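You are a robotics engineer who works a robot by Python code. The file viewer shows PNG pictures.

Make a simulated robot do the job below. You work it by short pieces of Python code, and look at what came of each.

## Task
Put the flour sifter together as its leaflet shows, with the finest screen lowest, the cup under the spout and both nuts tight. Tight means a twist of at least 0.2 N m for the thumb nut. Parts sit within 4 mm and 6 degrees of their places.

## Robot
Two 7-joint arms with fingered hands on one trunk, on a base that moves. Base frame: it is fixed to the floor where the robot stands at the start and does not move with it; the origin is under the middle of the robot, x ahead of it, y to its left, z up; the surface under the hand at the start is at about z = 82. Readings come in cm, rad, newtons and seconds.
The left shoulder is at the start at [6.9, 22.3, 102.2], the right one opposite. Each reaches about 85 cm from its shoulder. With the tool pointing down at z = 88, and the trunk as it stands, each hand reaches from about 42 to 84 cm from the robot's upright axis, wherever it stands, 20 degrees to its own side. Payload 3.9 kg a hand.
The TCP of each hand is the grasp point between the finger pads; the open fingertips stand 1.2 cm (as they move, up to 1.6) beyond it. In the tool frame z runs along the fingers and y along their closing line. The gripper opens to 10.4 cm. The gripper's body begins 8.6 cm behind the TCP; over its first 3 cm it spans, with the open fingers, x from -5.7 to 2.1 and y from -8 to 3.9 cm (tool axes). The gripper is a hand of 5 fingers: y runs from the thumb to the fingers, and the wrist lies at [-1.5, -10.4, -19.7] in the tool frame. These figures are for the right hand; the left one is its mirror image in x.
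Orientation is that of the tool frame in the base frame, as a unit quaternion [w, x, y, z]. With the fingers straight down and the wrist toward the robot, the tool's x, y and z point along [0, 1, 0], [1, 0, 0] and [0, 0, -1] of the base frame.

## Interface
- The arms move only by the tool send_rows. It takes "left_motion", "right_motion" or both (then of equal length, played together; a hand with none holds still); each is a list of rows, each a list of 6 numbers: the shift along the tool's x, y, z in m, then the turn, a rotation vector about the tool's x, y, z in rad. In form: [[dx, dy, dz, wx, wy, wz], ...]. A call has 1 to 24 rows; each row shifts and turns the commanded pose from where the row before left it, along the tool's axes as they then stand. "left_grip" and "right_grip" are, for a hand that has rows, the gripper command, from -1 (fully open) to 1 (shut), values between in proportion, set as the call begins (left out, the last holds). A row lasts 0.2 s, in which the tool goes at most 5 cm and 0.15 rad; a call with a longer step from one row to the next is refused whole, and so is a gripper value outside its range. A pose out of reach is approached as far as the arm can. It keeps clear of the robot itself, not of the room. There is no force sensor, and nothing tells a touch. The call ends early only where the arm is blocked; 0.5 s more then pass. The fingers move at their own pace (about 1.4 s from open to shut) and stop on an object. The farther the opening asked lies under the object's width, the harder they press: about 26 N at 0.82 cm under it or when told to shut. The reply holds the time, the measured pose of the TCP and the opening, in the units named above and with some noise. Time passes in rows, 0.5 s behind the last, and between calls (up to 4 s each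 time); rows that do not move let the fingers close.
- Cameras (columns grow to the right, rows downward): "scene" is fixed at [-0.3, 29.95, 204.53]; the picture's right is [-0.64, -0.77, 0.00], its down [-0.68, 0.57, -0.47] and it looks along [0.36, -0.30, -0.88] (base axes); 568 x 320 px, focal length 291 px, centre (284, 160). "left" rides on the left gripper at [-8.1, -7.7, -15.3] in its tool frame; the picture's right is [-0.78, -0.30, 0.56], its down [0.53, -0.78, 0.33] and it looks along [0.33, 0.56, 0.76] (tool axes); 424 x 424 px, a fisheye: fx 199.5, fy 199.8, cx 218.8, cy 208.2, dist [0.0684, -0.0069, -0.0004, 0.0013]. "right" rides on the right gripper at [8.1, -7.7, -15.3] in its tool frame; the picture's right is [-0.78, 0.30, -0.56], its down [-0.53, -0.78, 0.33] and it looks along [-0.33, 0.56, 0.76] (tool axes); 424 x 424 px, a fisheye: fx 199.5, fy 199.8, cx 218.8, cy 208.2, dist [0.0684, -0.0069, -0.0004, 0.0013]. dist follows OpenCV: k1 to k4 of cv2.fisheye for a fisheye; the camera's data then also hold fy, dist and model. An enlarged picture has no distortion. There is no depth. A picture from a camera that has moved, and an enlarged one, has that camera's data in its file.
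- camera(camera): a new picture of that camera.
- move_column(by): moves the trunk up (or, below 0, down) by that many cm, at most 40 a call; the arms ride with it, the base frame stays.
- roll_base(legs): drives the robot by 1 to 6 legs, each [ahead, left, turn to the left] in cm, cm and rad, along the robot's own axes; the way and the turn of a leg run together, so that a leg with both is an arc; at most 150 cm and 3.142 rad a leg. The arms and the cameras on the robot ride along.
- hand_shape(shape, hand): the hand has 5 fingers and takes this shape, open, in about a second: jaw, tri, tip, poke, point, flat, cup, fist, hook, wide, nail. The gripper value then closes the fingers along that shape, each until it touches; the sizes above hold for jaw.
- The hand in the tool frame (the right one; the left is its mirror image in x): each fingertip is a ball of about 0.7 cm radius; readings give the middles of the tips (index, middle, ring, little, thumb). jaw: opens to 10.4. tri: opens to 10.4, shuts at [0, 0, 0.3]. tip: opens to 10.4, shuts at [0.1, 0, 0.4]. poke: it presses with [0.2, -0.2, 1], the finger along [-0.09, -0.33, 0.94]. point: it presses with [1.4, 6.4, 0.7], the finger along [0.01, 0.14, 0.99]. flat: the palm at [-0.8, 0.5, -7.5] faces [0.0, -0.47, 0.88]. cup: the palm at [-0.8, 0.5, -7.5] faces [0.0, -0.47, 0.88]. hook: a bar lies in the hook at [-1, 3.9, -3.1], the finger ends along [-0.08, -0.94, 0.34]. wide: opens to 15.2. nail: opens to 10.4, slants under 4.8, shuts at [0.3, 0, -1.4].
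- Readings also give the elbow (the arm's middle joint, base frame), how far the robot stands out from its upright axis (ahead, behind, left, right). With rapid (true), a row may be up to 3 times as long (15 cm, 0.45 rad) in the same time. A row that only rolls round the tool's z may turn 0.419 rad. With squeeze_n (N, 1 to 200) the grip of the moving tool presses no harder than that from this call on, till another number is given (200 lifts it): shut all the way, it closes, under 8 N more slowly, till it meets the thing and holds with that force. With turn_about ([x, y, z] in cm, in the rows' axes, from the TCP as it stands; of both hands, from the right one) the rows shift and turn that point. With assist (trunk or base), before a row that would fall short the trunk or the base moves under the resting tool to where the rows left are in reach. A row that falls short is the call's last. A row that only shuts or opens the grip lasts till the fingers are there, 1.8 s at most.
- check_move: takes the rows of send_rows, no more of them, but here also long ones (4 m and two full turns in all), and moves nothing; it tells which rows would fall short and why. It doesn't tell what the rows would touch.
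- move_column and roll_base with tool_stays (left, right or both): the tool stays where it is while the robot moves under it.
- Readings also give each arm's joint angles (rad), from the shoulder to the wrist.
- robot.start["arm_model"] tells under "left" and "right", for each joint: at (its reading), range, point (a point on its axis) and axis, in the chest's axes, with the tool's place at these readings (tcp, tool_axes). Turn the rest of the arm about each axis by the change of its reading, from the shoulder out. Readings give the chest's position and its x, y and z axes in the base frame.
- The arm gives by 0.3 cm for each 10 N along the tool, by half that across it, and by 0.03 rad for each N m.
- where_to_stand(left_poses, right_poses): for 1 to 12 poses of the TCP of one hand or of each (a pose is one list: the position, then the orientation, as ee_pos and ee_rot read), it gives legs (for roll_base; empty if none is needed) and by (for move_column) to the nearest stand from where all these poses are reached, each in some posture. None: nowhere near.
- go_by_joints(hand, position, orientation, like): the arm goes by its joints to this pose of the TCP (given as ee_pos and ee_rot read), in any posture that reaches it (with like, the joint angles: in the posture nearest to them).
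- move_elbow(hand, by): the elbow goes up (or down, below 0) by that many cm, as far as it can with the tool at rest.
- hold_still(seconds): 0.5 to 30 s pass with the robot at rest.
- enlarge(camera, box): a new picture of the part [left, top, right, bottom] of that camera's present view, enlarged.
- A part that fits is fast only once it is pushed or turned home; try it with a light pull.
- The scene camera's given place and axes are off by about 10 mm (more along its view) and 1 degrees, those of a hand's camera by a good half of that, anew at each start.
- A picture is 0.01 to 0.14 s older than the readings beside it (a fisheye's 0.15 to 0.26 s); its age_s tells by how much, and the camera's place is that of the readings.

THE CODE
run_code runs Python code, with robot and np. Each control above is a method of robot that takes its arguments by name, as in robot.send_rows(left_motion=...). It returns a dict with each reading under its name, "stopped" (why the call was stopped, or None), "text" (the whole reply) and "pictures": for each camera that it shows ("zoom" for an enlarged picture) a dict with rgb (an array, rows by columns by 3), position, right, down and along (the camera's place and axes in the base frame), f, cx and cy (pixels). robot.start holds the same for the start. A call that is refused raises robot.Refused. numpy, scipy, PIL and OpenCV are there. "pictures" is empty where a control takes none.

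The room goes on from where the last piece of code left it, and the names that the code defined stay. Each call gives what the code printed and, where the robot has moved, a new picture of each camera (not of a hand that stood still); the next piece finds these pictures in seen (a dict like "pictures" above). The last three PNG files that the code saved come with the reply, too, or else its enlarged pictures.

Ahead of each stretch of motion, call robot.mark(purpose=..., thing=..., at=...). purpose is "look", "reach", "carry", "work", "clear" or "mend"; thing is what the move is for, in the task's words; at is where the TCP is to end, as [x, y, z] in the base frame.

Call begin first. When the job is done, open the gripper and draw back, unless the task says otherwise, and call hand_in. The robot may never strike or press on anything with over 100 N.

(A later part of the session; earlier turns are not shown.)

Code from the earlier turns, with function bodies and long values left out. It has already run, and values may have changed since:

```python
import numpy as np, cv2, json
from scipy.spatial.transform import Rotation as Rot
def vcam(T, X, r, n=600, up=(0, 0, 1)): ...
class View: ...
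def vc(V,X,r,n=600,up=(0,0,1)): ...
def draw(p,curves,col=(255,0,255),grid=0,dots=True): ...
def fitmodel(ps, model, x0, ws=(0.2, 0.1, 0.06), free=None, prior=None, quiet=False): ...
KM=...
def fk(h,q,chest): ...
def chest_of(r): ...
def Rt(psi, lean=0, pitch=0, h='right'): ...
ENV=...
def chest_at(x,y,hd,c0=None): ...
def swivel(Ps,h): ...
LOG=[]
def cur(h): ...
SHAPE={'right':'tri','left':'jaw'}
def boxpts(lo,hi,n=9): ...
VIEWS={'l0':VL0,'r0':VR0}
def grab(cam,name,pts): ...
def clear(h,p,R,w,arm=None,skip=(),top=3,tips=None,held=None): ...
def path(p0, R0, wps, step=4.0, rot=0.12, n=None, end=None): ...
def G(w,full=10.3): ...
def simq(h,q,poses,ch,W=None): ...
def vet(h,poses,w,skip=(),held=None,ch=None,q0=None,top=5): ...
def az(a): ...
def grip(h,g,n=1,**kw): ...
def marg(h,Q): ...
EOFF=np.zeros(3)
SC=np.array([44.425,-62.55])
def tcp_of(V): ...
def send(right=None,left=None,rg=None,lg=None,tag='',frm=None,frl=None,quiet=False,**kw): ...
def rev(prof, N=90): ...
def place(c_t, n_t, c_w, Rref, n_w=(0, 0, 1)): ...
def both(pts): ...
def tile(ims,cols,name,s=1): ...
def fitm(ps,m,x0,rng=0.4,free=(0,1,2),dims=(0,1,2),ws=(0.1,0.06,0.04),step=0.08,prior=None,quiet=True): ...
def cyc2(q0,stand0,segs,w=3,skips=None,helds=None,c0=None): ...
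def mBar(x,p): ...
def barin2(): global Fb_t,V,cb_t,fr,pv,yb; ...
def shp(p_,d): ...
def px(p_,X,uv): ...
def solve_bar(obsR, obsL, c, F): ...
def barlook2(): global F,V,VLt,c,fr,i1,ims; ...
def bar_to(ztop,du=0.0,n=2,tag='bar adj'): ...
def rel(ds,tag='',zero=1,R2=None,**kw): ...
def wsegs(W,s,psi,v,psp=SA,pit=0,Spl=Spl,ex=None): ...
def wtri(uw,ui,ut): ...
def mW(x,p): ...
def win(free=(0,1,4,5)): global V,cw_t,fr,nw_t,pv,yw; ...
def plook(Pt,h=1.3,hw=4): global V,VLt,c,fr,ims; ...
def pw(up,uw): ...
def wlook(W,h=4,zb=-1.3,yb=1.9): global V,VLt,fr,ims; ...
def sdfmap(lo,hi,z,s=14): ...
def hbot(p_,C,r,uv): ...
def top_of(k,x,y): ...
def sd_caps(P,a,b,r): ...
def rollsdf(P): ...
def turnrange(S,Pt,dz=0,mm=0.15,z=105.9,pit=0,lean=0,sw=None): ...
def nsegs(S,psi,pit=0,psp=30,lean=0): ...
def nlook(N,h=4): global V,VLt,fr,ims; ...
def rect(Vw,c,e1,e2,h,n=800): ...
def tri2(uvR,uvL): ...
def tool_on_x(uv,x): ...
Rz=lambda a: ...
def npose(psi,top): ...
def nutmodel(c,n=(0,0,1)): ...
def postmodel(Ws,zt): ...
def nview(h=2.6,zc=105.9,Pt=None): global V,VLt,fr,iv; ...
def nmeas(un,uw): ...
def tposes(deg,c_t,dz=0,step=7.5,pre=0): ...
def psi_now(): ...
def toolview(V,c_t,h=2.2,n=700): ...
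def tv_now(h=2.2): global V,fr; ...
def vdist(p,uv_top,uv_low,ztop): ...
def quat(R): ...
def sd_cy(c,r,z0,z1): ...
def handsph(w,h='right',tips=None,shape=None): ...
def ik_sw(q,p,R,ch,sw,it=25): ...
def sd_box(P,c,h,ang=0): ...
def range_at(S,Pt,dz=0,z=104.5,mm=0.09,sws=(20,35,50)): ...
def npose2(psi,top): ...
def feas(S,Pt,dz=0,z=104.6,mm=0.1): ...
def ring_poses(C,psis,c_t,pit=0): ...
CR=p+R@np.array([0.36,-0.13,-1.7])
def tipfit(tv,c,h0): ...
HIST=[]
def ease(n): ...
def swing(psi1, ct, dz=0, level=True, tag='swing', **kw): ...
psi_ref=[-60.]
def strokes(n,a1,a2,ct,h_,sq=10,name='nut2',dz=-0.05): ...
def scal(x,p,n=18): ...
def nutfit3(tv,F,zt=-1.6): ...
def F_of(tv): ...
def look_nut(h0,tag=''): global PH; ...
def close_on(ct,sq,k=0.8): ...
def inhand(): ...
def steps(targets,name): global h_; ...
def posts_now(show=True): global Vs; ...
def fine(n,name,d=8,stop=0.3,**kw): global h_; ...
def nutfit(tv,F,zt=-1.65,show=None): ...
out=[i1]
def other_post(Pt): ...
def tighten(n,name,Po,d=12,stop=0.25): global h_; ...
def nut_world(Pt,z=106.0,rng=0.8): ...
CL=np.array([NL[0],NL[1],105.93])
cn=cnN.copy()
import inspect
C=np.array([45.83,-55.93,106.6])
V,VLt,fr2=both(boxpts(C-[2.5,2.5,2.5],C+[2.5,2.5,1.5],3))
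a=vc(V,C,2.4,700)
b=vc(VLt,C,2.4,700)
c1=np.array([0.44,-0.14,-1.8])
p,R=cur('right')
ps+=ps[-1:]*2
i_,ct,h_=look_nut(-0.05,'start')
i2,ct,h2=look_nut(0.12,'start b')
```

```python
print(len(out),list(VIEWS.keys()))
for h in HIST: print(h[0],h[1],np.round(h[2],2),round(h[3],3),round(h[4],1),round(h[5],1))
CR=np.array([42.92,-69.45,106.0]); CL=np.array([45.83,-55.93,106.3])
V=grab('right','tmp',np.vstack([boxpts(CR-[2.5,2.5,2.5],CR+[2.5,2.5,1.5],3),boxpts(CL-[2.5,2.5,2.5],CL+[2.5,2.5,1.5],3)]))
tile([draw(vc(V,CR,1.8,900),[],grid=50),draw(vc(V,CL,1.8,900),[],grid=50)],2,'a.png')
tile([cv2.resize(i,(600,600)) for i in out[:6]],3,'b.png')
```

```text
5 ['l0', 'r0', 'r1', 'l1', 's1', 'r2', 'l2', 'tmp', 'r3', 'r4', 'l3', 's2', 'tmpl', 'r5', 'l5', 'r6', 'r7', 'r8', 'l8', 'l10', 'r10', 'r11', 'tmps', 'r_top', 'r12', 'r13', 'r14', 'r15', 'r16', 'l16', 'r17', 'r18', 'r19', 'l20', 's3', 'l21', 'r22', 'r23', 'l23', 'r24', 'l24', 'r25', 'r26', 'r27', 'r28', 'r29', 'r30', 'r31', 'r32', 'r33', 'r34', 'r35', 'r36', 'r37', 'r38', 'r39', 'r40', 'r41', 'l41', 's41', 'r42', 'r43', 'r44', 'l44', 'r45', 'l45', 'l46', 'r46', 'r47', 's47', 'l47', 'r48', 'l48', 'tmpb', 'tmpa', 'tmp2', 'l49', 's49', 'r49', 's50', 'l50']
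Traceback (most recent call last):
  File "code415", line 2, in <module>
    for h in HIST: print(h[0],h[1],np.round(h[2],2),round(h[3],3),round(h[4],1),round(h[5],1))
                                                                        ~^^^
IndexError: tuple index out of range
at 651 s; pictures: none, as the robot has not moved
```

```python
for h in HIST: print(h[0],h[1],np.round(h[2],2),[round(float(x),3) for x in h[3:]])
CR=np.array([42.92,-69.45,106.0]); CL=np.array([45.83,-55.93,106.3])
V=grab('right','tmp',np.vstack([boxpts(CR-[2.5,2.5,2.5],CR+[2.5,2.5,1.5],3),boxpts(CL-[2.5,2.5,2.5],CL+[2.5,2.5,1.5],3)]))
tile([draw(vc(V,CR,1.8,900),[],grid=50),draw(vc(V,CL,1.8,900),[],grid=50)],2,'a.png')
print(type(LOG),len(LOG)); print(LOG[-1] if not isinstance(LOG[-1],dict) else LOG[-1].keys())
```

```text
open 505.9 [ 0.23 -0.21 -1.7 ] [-0.059]
back 510.9 [ 0.73 -0.11 -1.7 ] [-0.27]
open 519.3 [ 0.48 -0.33 -1.7 ] [0.011]
back 524.2 [ 0.1  -0.23 -1.7 ] [0.009]
open 532.2 [ 0.15 -0.28 -1.7 ] [0.075]
back 537.0 [ 0.21 -0.28 -1.7 ] [0.082]
open 545.1 [ 0.31 -0.04 -1.7 ] [0.127]
back 549.9 [ 0.19 -0.13 -1.7 ] [0.127]
open 557.5 [ 0.44 -0.39 -1.7 ] [0.181]
back 562.5 [ 0.3  -0.53 -1.7 ] [0.174]
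open 570.6 [ 0.37 -0.36 -1.7 ] [0.243]
back 575.7 [ 0.32 -0.5  -1.7 ] [0.249]
open 583.7 [ 0.41 -0.43 -1.7 ] [0.291]
open 583.7 [ 0.26 -0.27 -1.41] [0.291, 2.774, -77.883]
back 588.6 [ 0.09 -0.18 -1.57] [0.29, 3.019, 89.722]
gripped 590.3 [ 0.35 -0.18 -1.75] [0.291, 2.724, 89.518]
turned 595.3 [ 0.28 -0.13 -1.63] [0.343, 16.517, -77.748]
open 596.9 [ 0.09 -0.19 -1.63] [0.351, 16.532, -77.743]
back 602.0 [ 0.03 -0.25 -1.65] [0.35, 16.341, 90.043]
gripped 603.7 [ 0.45 -0.14 -1.66] [0.348, 16.85, 89.876]
turned 605.1 [ 0.37 -0.12 -1.62] [0.354, 7.179, 57.186]
turned 606.4 [ 0.36 -0.13 -1.62] [0.361, 16.388, 24.103]
turned 608.0 [ 0.35 -0.15 -1.63] [0.367, 10.572, -8.943]
fine 608.9 [ 0.45 -0.18 -1.67] [0.37, 5.251, -16.805]
fine 609.8 [ 0.47 -0.18 -1.66] [0.37, 16.925, -25.095]
fine 610.9 [ 0.44 -0.17 -1.64] [0.371, 5.28, -38.797]
fine 612.0 [ 0.71 -0.18 -1.63] [0.373, 3.351, -53.097]
open 613.7 [ 0.24 -0.24 -1.68] [0.382, 4.399, -53.407]
back 616.3 [ 0.28 -0.03 -1.64] [0.384, 4.338, 19.907]
gripped 618.0 [ 0.23 -0.13 -1.65] [0.37, 4.129, 19.988]
hover 625.2 [ 0.08 -0.07  1.23] [0.391, 3.886, 28.065]
down 626.9 [-0.04 -0.06 -0.13] [0.385, 4.172, 16.194]
gripped 629.4 [ 0.01 -0.   -0.05] [0.37, 4.33, 16.236]
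fine 631.0 [-0.09  0.02 -0.06] [0.367, 4.324, 3.978]
fine 632.0 [-0.11  0.02 -0.09] [0.369, 3.447, -8.136]
fine 633.1 [-0.13  0.01 -0.04] [0.367, 0.495, -17.595]
fine 634.6 [ 0.04 -0.32 -0.11] [0.551, 13.271, -28.213]
hover 643.8 [ 0.34 -0.24  0.43] [0.329, 17.453, 95.076]
down 644.9 [ 0.27 -0.16 -1.83] [0.323, 17.673, 95.006]
raised 647.4 [ 0.44 -0.14 -1.81] [-0.31, 16.599, 95.124]
check 647.4 [ 0.45 -0.14 -1.81] [-0.291, 16.677, 95.124]
start 650.9 [ 0.33  0.   -1.63] [0.085, 18.573, 35.133]
start b 650.9 [ 0.33  0.   -1.63] [0.085, 18.577, 35.133]
<class 'list'> 314
('nut1 start thread', {'stopped': None, 'text': "time: 650.9\nleft_ee_pos: [39.33, -6.19, 132.0]\nleft_ee_rot: [0.168, 0.952, 0.253, 0.044]\nleft_width: 10.35\nleft_shape: jaw\nleft_fingertips: [[-0.59, 5.79, 0.25], [1.14, 5.93, 0.45], [2.81, 6.0, 0.06], [4.29, 5.69, -1.89], [0.04, -5.89, 0.1]]\nleft_joint angles: [1.382, 0.833, -0.161, 1.55, 1.763, -1.883, -0.255]\nleft_elbow: [20.92, 9.98, 119.15]\nright_ee_pos: [46.21, -56.15, 104.58]\nright_ee_rot: [-0.001, 0.46, 0.888, 0.002]\nright_width: 2.02\nright_shape: nail\nright_fingertips: [[0.25, 1.73, -1.35], [-0.78, -0.2, -5.84], [-2.55, -0.47, -6.67], [-3.68, -0.6, -7.1], [0.11, -1.88, -1.48]]\nright_joint angles: [1.361, 0.988, -1.19, 1.89, 1.346, -1.161, 0.272]\nright_elbow: [17.92, -84.83, 117.98]\nright joints allow a turn about the tool's z of: [2.793, -2.967]\ntrunk travel left (down, up): [-32.9, 6.2]\nrobot x, y, heading: [-2.49, -36.31, 0.001]\nstands out: [54.5, 34.8, 53.4, 56.1]\nchest position: [-5.25, -35.99, 121.57]\nchest axes: [[0.9999, -0.0033, -0.0163], [0.0033, 1.0, -0.0006], [0.0163, 0.0005, 0.9999]]", 'time': 650.9, 'left_ee_pos': [39.33, -6.19, 132.0], 'left_ee_rot': [0.168, 0.952, 0.253, 0.044], 'left_width': 10.35, 'left_shape': 'jaw',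 'left_fingertips': [[-0.59, 5.79, 0.25], [1.14, 5.93, 0.45], [2.81, 6.0, 0.06], [4.29, 5.69, -1.89], [0.04, -5.89, 0.1]], 'left_joint angles': [1.382, 0.833, -0.161, 1.55, 1.763, -1.883, -0.255], 'left_elbow': [20.92, 9.98, 119.15], 'right_ee_pos': [46.21, -56.15, 104.58], 'right_ee_rot': [-0.001, 0.46, 0.888, 0.002], 'right_width': 2.02, 'right_shape': 'nail', 'right_fingertips': [[0.25, 1.73, -1.35], [-0.78, -0.2, -5.84], [-2.55, -0.47, -6.67], [-3.68, -0.6, -7.1], [0.11, -1.88, -1.48]], 'right_joint angles': [1.361, 0.988, -1.19, 1.89, 1.346, -1.161, 0.272], 'right_elbow': [17.92, -84.83, 117.98], "right joints allow a turn about the tool's z of": [2.793, -2.967], 'trunk travel left (down, up)': [-32.9, 6.2], 'robot x, y, heading': [-2.49, -36.31, 0.001], 'stands out': [54.5, 34.8, 53.4, 56.1], 'chest position': [-5.25, -35.99, 121.57], 'chest axes': [[0.9999, -0.0033, -0.0163], [0.0033, 1.0, -0.0006], [0.0163, 0.0005, 0.9999]]}, {})
at 651 s; pictures: a.png
```

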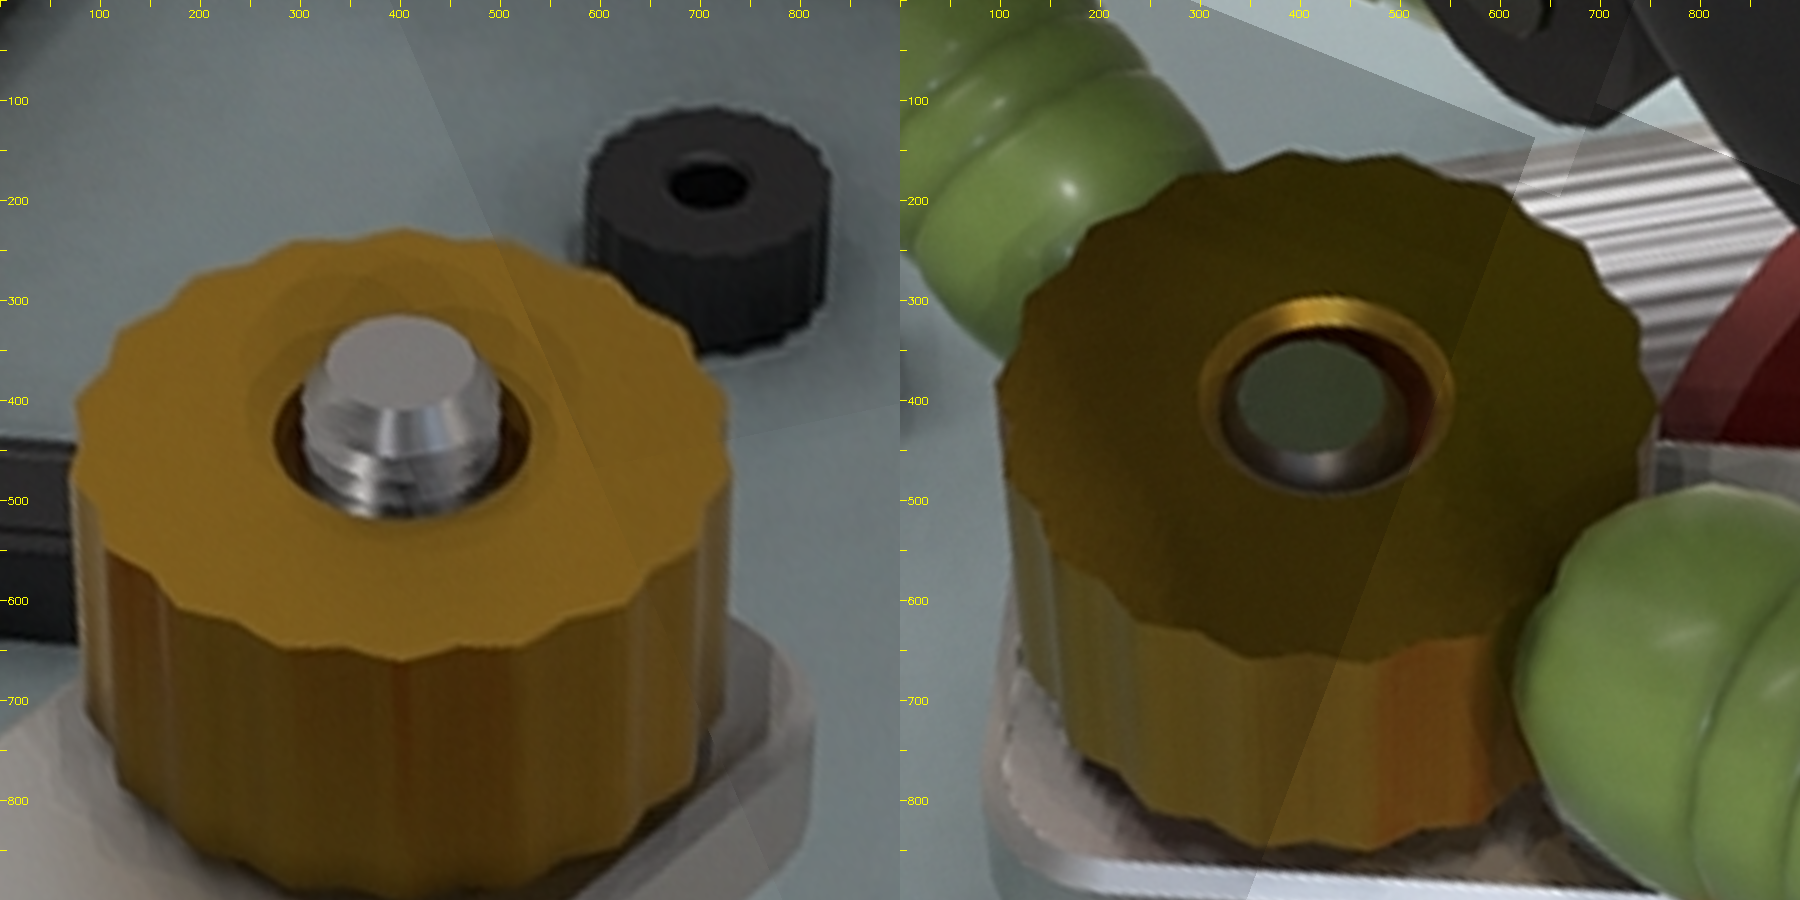

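```python
a=vc(V,CL,1.8,900); rt=a['right'].copy(); rt[2]=0; rt/=np.linalg.norm(rt); tw=-a['along'].copy(); tw[2]=0; tw/=np.linalg.norm(tw)
print(rt,tw)
r=rel([-0.10*rt+0.04*tw+[0,0,0.2]],'nut1 centre',zero=2)
i_,ct,h_=look_nut(-0.1,'centred')
tile([i_],1,'a.png')
```

```text
[-0.15264045 -0.98828179  0.        ] [-0.98828179  0.15264045  0.        ]
t 651.8 stopped None base [-2.49, -36.32, 0.001] chest [-5.24, -36.02, 121.57]
  right [46.14, -56.07, 104.84] [-0.001, 0.46, 0.888, 0.002] w 2.02 q [1.36, 0.99, -1.19, 1.89, 1.35, -1.16, 0.27] elb [17.68, -84.52, 117.91] sw 78
  err right [-0.05 -0.02  0.06] [0. 0. 0.]
[[0.25, 1.78, -1.31], [-0.78, -0.2, -5.84], [-2.55, -0.47, -6.67], [-3.68, -0.6, -7.1], [0.11, -1.88, -1.48]]
    centred nut in tool [ 0.32 -0.   -1.62] tip -0.243 phase 18.3 in hand 3.0 psi 35.3 z 104.84 w 2.02
at 652 s; pictures: scene, a.png
```

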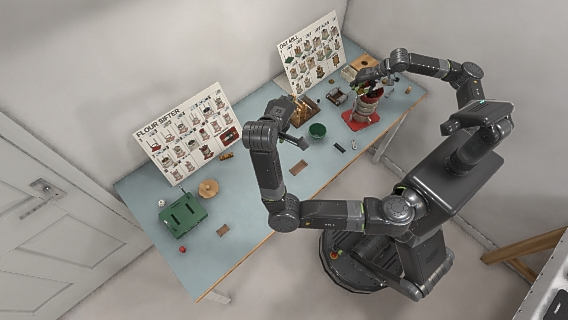

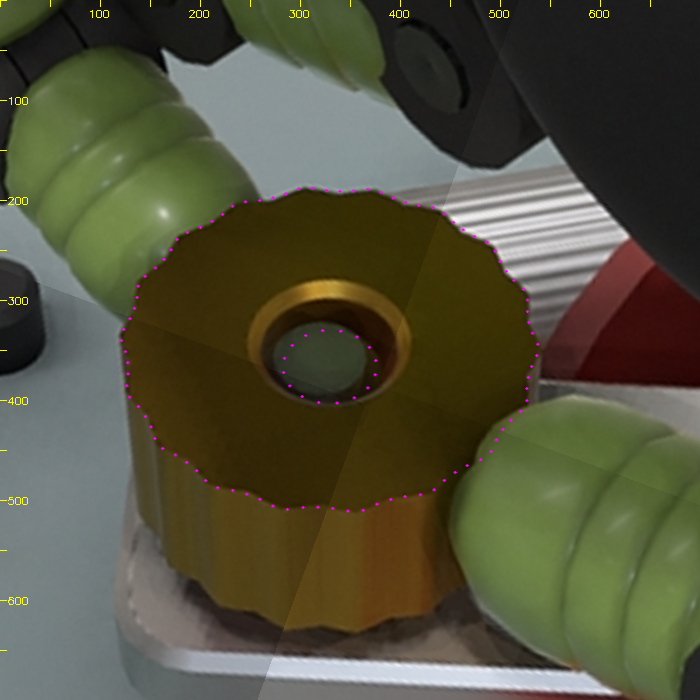

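```python
print(other_post(CR))
r=rel([-0.13*rt],'nut1 centre',zero=2)
i_,ct,h_=look_nut(-0.2,'centred'); print(other_post(CR))
tile([i_],1,'a.png')
```

```text
[ 43.19186915 -69.4270017  106.        ]
t 652.5 stopped None base [-2.49, -36.32, 0.001] chest [-5.24, -36.03, 121.57]
  right [46.19, -55.99, 104.94] [-0.001, 0.46, 0.888, 0.002] w 2.01 q [1.37, 0.98, -1.19, 1.89, 1.35, -1.17, 0.27] elb [17.9, -84.64, 118.22] sw 78
  err right [ 0.03 -0.05  0.1 ] [0. 0. 0.]
[[0.25, 1.78, -1.31], [-0.78, -0.2, -5.84], [-2.55, -0.47, -6.67], [-3.68, -0.6, -7.1], [0.11, -1.88, -1.48]]
    centred nut in tool [ 0.36 -0.07 -1.7 ] tip -0.257 phase 18.4 in hand 3.2 psi 35.2 z 104.94 w 2.01
[ 43.08923818 -69.4649706  106.        ]
at 653 s; pictures: scene, a.png
```

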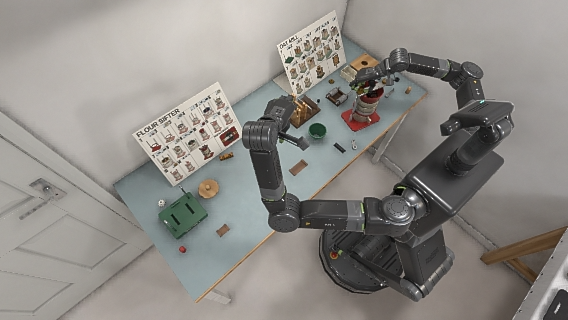

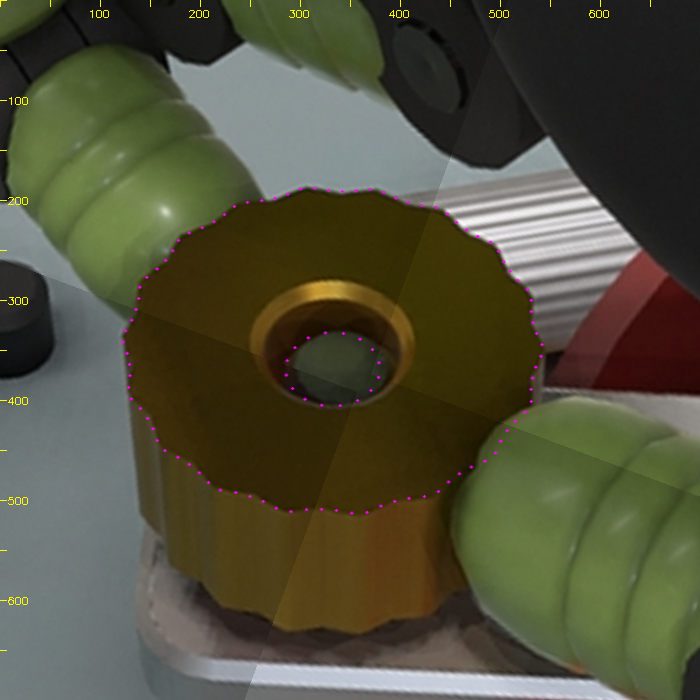

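```python
c1=np.array([0.37,-0.07,-1.7])
p,R=cur('right')
ps=tposes(40,c1,dz=-0.42,step=4); ps=[(q+0.03*rt,Q) for q,Q in ps]; ps+=ps[-1:]*2
r=send(right=ps,frm=(p,R),tag='nut1 start thread'); psi_ref[0]-=40
i_,ct,h_=look_nut(0.0,'start'); print(other_post(CR))
tile([i_],1,'a.png')
```

```text
t 655.2 stopped None base [-2.49, -36.32, 0.001] chest [-5.17, -35.99, 121.88]
  right [45.86, -56.04, 104.36] [0.002, 0.736, 0.677, 0.003] w 2.02 q [1.39, 0.88, -1.25, 2.03, 0.93, -1.52, 1.16] elb [20.17, -82.43, 118.24] sw 79
  err right [-0.1   0.09 -0.16] [-0.13 -0.24 -0.01]
    start nut in tool [ 0.36 -0.09 -1.72] tip -0.141 phase 19.2 in hand 3.9 psi -4.7 z 104.36 w 2.02
[ 41.70388255 -68.31357943 106.        ]
at 655 s; pictures: scene, right, a.png
```

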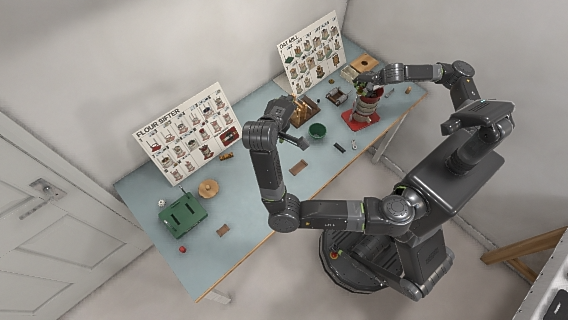

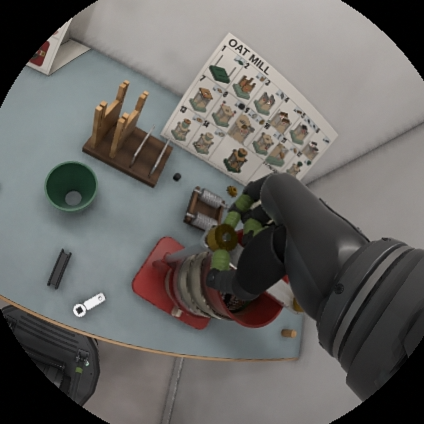

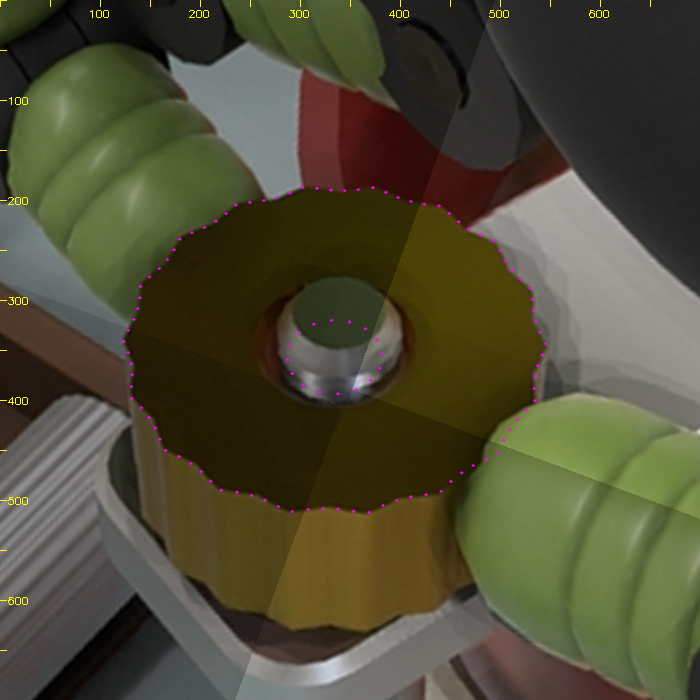

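```python
for t,r,_ in LOG:
    if 395<r['time']<508:
        R=Rot.from_quat(np.r_[r['right_ee_rot'][1:],r['right_ee_rot'][0]]).as_matrix()
        print(r['time'],t,r['right_ee_pos'],'psi %.0f'%np.degrees(np.arctan2(R[1,1],R[0,1])),'tilt %.1f'%np.degrees(np.arccos(-R[2,2])),r['right_width'],r['right_shape'])
print(ENV.keys())
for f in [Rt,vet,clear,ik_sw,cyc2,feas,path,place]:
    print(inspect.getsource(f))
```

```text
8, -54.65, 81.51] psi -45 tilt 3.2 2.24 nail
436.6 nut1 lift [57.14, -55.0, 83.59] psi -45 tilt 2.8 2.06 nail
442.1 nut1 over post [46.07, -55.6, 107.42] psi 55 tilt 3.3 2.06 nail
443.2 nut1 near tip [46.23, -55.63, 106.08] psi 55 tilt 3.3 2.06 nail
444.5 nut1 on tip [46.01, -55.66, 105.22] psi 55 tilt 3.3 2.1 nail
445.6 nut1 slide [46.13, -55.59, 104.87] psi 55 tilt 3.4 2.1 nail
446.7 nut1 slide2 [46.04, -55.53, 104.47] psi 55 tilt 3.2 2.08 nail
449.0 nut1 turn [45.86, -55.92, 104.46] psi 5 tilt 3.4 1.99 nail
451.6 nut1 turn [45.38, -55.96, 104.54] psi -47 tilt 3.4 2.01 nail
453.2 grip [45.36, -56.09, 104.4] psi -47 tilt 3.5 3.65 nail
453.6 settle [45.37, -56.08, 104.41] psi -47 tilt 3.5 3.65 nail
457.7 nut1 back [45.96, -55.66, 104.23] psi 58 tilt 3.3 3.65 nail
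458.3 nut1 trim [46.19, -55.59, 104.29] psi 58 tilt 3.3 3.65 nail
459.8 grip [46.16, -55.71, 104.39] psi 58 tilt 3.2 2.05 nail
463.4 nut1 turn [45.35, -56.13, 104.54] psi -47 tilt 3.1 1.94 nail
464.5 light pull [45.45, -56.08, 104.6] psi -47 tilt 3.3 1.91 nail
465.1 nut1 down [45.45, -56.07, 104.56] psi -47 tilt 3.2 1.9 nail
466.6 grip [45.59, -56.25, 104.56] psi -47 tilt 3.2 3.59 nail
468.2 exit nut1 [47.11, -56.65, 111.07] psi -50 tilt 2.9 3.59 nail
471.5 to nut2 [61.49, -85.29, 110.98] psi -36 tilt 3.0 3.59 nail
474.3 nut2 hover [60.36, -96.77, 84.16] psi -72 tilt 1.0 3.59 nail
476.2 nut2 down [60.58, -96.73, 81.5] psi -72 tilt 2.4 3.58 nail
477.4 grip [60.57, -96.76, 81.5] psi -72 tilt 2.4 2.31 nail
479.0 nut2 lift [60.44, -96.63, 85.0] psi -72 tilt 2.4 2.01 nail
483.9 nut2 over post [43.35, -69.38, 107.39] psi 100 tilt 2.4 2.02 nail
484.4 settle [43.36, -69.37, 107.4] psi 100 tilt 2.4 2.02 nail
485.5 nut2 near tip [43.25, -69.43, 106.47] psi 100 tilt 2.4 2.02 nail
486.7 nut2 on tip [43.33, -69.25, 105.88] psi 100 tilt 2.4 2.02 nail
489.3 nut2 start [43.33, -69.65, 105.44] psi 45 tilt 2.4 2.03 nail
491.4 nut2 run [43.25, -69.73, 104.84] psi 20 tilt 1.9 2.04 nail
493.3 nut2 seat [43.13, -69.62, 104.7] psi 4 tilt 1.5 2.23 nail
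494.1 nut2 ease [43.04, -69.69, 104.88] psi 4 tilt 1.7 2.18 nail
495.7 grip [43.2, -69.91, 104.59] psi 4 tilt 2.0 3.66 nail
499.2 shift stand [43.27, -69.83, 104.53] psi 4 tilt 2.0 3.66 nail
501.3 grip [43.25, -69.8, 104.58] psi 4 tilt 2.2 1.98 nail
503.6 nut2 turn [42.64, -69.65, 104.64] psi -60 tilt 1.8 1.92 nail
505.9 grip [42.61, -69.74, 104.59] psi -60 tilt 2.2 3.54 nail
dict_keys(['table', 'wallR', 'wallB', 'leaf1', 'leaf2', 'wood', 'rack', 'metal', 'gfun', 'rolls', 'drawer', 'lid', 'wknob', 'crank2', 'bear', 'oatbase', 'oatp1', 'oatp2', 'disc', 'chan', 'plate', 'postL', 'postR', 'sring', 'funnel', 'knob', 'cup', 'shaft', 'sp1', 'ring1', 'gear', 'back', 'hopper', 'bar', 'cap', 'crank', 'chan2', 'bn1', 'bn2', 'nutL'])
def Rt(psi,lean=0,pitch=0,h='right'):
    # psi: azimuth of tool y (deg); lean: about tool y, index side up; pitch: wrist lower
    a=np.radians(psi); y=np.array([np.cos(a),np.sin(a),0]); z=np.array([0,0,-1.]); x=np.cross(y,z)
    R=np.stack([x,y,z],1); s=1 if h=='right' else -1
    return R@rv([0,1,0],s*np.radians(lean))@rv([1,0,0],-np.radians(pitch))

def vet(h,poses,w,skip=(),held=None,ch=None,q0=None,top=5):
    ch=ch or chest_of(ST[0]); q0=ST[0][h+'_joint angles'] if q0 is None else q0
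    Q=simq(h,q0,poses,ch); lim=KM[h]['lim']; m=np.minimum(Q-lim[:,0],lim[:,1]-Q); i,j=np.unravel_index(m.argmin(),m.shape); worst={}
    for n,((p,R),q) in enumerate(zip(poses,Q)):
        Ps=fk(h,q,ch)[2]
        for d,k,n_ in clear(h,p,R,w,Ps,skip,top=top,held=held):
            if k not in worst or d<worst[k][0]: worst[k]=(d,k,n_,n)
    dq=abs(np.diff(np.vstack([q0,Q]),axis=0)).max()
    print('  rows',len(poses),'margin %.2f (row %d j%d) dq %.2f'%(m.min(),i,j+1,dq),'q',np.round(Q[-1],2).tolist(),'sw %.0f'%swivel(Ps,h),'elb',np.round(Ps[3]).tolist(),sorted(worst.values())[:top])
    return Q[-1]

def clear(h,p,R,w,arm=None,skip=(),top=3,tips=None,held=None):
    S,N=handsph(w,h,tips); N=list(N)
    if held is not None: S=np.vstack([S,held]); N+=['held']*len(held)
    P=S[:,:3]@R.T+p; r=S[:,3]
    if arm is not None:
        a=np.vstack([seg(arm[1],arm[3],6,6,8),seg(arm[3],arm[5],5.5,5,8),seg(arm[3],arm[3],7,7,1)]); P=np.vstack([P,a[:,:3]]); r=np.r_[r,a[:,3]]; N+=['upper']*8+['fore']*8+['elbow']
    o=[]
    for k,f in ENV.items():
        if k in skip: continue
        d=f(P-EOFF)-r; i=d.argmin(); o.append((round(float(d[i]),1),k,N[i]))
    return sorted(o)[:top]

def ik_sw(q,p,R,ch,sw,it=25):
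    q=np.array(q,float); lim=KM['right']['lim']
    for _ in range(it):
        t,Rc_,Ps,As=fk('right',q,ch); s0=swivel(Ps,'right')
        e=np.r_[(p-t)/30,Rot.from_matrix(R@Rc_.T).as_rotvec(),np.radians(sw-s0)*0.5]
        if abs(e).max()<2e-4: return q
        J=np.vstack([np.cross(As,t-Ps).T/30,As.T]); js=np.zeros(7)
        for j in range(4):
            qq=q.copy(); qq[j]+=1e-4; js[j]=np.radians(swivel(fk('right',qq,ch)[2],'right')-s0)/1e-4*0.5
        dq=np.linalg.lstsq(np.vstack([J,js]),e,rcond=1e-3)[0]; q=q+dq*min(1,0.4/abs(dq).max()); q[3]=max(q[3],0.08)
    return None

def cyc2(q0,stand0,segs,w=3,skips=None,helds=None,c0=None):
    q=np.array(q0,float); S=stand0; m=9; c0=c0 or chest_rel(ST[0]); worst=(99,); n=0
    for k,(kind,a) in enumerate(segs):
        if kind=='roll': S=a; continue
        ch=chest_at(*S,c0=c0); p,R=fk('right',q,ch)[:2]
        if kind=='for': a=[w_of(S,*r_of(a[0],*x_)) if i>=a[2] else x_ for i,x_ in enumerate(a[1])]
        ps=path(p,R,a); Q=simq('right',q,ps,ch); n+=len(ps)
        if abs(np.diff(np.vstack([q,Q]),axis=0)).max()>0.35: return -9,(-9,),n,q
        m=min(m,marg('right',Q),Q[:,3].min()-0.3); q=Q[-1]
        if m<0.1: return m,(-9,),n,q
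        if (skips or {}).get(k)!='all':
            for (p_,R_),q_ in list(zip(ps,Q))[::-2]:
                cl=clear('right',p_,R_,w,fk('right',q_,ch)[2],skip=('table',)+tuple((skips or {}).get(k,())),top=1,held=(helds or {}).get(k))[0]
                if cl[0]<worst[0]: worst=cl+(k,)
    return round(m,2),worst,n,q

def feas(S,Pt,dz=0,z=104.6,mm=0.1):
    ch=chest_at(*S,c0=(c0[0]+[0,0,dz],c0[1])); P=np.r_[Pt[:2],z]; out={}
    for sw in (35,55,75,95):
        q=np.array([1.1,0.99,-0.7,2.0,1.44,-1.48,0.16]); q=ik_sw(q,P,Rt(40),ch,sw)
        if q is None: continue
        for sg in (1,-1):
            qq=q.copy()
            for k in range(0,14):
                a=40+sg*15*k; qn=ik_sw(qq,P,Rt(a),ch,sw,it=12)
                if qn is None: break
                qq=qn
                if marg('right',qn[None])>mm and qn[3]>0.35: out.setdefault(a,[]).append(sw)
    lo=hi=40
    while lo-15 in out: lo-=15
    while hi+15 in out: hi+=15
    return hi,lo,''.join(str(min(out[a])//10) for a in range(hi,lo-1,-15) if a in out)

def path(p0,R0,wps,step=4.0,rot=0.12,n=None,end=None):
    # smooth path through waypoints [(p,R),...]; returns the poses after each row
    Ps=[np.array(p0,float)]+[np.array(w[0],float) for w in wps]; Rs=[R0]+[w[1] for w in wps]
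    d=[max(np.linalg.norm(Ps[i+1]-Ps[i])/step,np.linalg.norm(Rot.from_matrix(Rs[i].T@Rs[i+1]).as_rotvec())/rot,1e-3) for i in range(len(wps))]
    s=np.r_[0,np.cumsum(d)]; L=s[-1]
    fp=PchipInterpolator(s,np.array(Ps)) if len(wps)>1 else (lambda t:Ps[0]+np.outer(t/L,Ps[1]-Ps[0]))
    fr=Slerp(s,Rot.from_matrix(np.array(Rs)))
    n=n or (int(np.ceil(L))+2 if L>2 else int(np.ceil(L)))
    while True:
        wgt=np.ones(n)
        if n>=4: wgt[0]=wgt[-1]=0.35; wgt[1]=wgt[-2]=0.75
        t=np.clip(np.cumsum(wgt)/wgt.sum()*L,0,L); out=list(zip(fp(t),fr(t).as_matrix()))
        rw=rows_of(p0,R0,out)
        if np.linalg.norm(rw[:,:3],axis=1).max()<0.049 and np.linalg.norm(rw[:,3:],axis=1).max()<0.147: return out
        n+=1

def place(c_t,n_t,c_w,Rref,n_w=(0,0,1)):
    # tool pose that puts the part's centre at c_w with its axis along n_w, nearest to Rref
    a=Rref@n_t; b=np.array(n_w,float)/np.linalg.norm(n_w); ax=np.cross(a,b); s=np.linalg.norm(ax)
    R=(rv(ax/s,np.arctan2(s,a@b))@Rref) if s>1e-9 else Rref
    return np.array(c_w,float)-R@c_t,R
at 655 s; pictures: none, as the robot has not moved
```

```python
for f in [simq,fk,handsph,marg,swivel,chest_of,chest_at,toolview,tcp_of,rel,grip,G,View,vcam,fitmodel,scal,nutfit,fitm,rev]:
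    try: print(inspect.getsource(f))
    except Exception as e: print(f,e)
print(KM['left']['lim'],KM['right']['lim'])
print(robot.start['arm_model']['left'])
seen_=set()
for t,r,_ in LOG:
    for h in ('left','right'):
        if r.get(h+'_shape')=='tip':
            k=(h,round(r[h+'_width']*2))
            if k not in seen_: seen_.add(k); print(h,t,r[h+'_width'],r[h+'_fingertips'])
```

```text
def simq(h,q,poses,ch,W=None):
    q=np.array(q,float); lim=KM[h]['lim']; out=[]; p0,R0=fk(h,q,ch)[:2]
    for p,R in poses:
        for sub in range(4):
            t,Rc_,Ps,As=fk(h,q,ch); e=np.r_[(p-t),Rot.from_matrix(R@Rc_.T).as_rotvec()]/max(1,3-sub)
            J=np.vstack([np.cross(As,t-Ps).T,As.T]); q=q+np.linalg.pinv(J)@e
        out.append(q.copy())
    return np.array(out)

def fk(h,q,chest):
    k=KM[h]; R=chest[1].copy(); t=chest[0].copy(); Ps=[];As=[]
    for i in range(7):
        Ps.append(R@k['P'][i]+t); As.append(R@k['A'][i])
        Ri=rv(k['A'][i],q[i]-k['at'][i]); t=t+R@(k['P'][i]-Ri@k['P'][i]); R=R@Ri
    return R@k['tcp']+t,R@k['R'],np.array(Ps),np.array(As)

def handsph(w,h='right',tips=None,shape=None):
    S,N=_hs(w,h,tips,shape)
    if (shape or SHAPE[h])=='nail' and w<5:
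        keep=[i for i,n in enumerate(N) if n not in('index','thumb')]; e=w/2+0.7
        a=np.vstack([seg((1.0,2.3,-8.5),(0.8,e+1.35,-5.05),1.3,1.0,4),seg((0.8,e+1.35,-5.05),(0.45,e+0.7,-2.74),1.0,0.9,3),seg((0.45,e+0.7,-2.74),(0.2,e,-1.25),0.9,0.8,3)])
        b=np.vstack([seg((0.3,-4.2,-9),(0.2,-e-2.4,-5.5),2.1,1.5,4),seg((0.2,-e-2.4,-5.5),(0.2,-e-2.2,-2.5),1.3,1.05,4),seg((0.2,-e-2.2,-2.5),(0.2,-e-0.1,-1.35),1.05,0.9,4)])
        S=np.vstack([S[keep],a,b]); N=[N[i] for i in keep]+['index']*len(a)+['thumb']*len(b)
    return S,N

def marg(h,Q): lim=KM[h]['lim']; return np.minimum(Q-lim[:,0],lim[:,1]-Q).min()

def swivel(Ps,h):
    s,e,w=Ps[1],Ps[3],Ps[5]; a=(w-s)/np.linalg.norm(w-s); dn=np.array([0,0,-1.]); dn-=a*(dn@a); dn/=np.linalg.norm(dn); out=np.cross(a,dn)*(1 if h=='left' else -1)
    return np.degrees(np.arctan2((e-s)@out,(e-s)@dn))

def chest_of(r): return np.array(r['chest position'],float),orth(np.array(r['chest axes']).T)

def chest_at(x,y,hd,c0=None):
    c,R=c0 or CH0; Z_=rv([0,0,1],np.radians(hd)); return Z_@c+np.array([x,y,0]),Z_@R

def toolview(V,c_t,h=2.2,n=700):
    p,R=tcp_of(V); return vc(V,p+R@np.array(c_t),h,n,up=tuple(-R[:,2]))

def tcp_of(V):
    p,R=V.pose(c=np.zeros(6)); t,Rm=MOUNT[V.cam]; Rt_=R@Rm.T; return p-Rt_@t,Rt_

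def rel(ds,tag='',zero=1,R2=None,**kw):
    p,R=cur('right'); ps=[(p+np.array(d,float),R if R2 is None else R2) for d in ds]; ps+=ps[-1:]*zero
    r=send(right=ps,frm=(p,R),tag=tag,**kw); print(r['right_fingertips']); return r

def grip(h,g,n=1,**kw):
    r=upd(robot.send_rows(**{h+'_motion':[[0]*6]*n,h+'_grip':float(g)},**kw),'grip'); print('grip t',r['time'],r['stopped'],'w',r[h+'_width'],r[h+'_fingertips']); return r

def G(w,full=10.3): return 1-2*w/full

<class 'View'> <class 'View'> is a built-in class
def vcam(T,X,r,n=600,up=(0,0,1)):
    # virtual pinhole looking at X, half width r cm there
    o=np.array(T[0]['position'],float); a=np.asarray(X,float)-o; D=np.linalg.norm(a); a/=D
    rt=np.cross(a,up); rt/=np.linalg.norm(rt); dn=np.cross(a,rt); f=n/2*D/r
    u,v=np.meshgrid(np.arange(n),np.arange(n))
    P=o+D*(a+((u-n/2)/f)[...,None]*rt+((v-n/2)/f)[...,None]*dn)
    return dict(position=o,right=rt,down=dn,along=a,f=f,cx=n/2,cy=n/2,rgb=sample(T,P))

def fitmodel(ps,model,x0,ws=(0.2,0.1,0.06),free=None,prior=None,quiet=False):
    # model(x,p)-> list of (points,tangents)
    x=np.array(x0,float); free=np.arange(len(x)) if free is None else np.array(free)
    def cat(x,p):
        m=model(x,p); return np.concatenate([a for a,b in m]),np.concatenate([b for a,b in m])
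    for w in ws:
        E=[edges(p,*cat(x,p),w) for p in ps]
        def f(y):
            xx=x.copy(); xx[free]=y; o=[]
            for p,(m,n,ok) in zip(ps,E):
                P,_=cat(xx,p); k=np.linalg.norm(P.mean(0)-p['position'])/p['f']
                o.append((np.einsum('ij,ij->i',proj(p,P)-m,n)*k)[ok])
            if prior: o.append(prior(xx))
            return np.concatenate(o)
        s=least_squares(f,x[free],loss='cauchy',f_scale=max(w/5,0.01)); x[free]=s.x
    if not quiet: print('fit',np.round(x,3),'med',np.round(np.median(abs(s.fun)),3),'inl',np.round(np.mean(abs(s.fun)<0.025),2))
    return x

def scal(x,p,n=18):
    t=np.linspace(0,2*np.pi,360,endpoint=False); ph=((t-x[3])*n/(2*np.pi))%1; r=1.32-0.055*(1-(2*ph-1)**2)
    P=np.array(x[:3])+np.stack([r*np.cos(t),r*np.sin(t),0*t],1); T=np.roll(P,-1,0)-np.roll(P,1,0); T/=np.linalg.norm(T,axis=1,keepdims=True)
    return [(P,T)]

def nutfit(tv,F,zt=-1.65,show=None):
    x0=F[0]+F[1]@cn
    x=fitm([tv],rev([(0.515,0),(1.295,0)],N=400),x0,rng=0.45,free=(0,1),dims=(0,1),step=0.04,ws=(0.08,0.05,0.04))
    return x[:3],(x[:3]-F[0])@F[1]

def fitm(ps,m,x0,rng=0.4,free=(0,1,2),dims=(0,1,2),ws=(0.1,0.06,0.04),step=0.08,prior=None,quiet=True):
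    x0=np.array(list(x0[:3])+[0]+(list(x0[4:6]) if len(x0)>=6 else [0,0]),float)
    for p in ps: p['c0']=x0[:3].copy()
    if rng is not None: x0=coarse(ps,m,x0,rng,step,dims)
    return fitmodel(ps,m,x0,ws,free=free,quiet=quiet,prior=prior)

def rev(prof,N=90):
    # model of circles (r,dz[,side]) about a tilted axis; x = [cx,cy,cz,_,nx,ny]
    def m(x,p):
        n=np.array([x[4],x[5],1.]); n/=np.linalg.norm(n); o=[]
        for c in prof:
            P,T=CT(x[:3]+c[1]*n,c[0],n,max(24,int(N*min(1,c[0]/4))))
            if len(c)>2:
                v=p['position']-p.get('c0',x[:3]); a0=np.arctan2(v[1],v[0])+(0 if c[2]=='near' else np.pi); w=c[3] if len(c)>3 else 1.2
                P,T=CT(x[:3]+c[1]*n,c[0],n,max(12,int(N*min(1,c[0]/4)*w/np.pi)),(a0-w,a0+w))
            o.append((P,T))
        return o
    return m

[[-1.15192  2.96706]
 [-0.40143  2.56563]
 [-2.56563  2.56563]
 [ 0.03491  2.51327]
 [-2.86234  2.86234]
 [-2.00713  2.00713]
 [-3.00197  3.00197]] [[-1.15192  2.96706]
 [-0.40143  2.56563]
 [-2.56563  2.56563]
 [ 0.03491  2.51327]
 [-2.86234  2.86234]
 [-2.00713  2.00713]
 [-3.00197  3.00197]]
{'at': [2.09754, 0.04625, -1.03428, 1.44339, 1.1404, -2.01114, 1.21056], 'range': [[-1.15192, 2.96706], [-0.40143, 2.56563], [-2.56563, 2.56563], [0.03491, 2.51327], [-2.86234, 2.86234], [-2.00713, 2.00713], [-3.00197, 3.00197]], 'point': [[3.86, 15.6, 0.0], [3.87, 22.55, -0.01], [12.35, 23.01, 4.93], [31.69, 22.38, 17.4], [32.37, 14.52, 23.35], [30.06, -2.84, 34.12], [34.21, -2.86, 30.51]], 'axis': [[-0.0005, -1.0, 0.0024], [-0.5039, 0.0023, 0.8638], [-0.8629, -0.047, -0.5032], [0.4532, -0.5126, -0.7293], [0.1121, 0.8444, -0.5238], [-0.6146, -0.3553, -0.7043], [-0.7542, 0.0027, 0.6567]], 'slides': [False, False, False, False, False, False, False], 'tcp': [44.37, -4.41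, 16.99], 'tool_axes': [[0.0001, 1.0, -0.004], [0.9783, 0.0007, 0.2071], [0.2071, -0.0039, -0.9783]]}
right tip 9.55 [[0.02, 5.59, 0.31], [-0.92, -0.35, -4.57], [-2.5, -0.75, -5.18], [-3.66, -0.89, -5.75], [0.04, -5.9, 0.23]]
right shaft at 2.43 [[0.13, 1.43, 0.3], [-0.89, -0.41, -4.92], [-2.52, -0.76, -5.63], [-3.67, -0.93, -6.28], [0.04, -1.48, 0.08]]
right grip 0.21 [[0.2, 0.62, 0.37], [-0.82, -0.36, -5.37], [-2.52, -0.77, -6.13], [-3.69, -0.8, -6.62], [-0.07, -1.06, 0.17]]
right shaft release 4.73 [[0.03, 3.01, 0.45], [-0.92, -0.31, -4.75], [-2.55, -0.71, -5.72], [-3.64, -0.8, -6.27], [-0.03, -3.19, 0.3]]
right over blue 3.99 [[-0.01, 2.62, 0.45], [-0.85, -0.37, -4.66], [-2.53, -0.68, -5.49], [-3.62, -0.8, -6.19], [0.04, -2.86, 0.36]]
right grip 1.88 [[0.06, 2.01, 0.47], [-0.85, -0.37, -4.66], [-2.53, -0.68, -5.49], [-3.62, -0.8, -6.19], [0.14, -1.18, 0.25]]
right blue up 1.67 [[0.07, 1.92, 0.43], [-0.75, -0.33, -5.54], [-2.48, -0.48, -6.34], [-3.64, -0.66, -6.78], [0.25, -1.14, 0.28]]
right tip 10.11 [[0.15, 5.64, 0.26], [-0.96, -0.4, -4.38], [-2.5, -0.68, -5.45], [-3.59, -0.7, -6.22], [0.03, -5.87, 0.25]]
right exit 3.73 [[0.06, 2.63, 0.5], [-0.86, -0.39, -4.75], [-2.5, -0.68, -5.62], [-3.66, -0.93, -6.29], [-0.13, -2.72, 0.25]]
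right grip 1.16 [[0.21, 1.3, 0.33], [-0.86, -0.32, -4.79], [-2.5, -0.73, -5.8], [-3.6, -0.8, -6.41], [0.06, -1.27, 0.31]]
at 655 s; pictures: none, as the robot has not moved
```

```python
print(SHAPE, EOFF)
def Rside(a,up,h='left'):
    # tool z horizontal at azimuth a; up=+1: index side up
    z=np.array([np.cos(np.radians(a)),np.sin(np.radians(a)),0]); x=np.array([0,0,1.])*up*(1 if h=='right' else -1); return np.stack([x,np.cross(z,x),z],1)
NC=np.array([45.85,-55.9,105.4]); ct_tip=np.array([-0.08,0,0.35])
sv=dict(SHAPE); SHAPE['left']='tip'
for up in (-1,1):
    for a in range(-130,1,15):
        R=Rside(a,up); p=NC-R@ct_tip
        print(up,a,clear('left',p,R,2.4,skip=('nutL','postL'),top=3),clear('left',p,R,4.4,skip=('nutL','postL'),top=2))
SHAPE.update(sv)
print([ (np.round(x,2),np.round(ENV['hopper'](np.array([[SC[0]+x,SC[1],103.3]]))[0],2)) for x in (4,5,6,7)])
```

```text
{'right': 'nail', 'left': 'jaw'} [0. 0. 0.]
-1 -130 [(0.1, 'bar', 'index'), (1.1, 'hopper', 'thumb'), (5.0, 'shaft', 'thumb')] [(0.7, 'bar', 'index'), (1.1, 'hopper', 'thumb')]
-1 -115 [(0.2, 'bar', 'index'), (1.1, 'hopper', 'index'), (3.4, 'wood', 'cam')] [(0.9, 'bar', 'index'), (1.1, 'hopper', 'thumb')]
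-1 -100 [(0.2, 'bar', 'index'), (1.1, 'hopper', 'index'), (2.7, 'wood', 'cam')] [(1.0, 'bar', 'index'), (1.1, 'hopper', 'index')]
-1 -85 [(0.2, 'bar', 'index'), (1.0, 'hopper', 'index'), (5.2, 'shaft', 'index')] [(0.9, 'bar', 'index'), (1.0, 'hopper', 'index')]
-1 -70 [(0.1, 'bar', 'index'), (0.8, 'hopper', 'index'), (4.7, 'shaft', 'index')] [(0.6, 'bar', 'index'), (0.8, 'hopper', 'index')]
-1 -55 [(0.1, 'bar', 'index'), (0.7, 'hopper', 'index'), (4.3, 'shaft', 'index')] [(0.3, 'bar', 'index'), (0.7, 'hopper', 'index')]
-1 -40 [(0.0, 'bar', 'index'), (0.5, 'hopper', 'index'), (3.9, 'shaft', 'index')] [(0.1, 'bar', 'index'), (0.5, 'hopper', 'index')]
-1 -25 [(0.0, 'bar', 'index'), (0.4, 'hopper', 'index'), (3.5, 'shaft', 'index')] [(0.0, 'bar', 'index'), (0.4, 'hopper', 'index')]
-1 -10 [(-0.1, 'bar', 'index'), (0.2, 'hopper', 'index'), (2.7, 'shaft', 'index')] [(-0.1, 'bar', 'index'), (0.2, 'hopper', 'index')]
1 -130 [(0.2, 'bar', 'thumb'), (1.2, 'hopper', 'index'), (4.4, 'ring1', 'little')] [(0.6, 'bar', 'middle'), (1.2, 'hopper', 'index')]
1 -115 [(0.2, 'bar', 'thumb'), (1.1, 'hopper', 'thumb'), (4.7, 'ring1', 'little')] [(0.6, 'bar', 'middle'), (1.2, 'hopper', 'index')]
1 -100 [(0.3, 'bar', 'thumb'), (1.1, 'hopper', 'thumb'), (4.8, 'ring1', 'little')] [(0.9, 'bar', 'middle'), (1.1, 'hopper', 'thumb')]
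1 -85 [(0.2, 'bar', 'thumb'), (1.0, 'hopper', 'thumb'), (4.8, 'ring1', 'little')] [(0.9, 'bar', 'middle'), (1.0, 'hopper', 'thumb')]
1 -70 [(0.2, 'bar', 'thumb'), (1.0, 'hopper', 'thumb'), (4.7, 'ring1', 'little')] [(0.7, 'bar', 'thumb'), (1.0, 'hopper', 'thumb')]
1 -55 [(0.1, 'bar', 'thumb'), (0.9, 'hopper', 'thumb'), (4.3, 'shaft', 'thumb')] [(0.4, 'bar', 'thumb'), (0.9, 'hopper', 'thumb')]
1 -40 [(0.1, 'bar', 'thumb'), (0.9, 'hopper', 'thumb'), (3.9, 'ring1', 'little')] [(0.1, 'bar', 'thumb'), (0.9, 'hopper', 'thumb')]
1 -25 [(0.1, 'bar', 'thumb'), (0.5, 'hopper', 'thumb'), (3.4, 'ring1', 'little')] [(0.1, 'bar', 'thumb'), (0.5, 'hopper', 'thumb')]
1 -10 [(0.1, 'bar', 'thumb'), (0.2, 'hopper', 'thumb'), (2.7, 'ring1', 'little')] [(0.1, 'bar', 'thumb'), (0.2, 'hopper', 'thumb')]
[(np.int64(4), np.float64(1.2)), (np.int64(5), np.float64(0.2)), (np.int64(6), np.float64(0.2)), (np.int64(7), np.float64(1.2))]
at 655 s; pictures: none, as the robot has not moved
```

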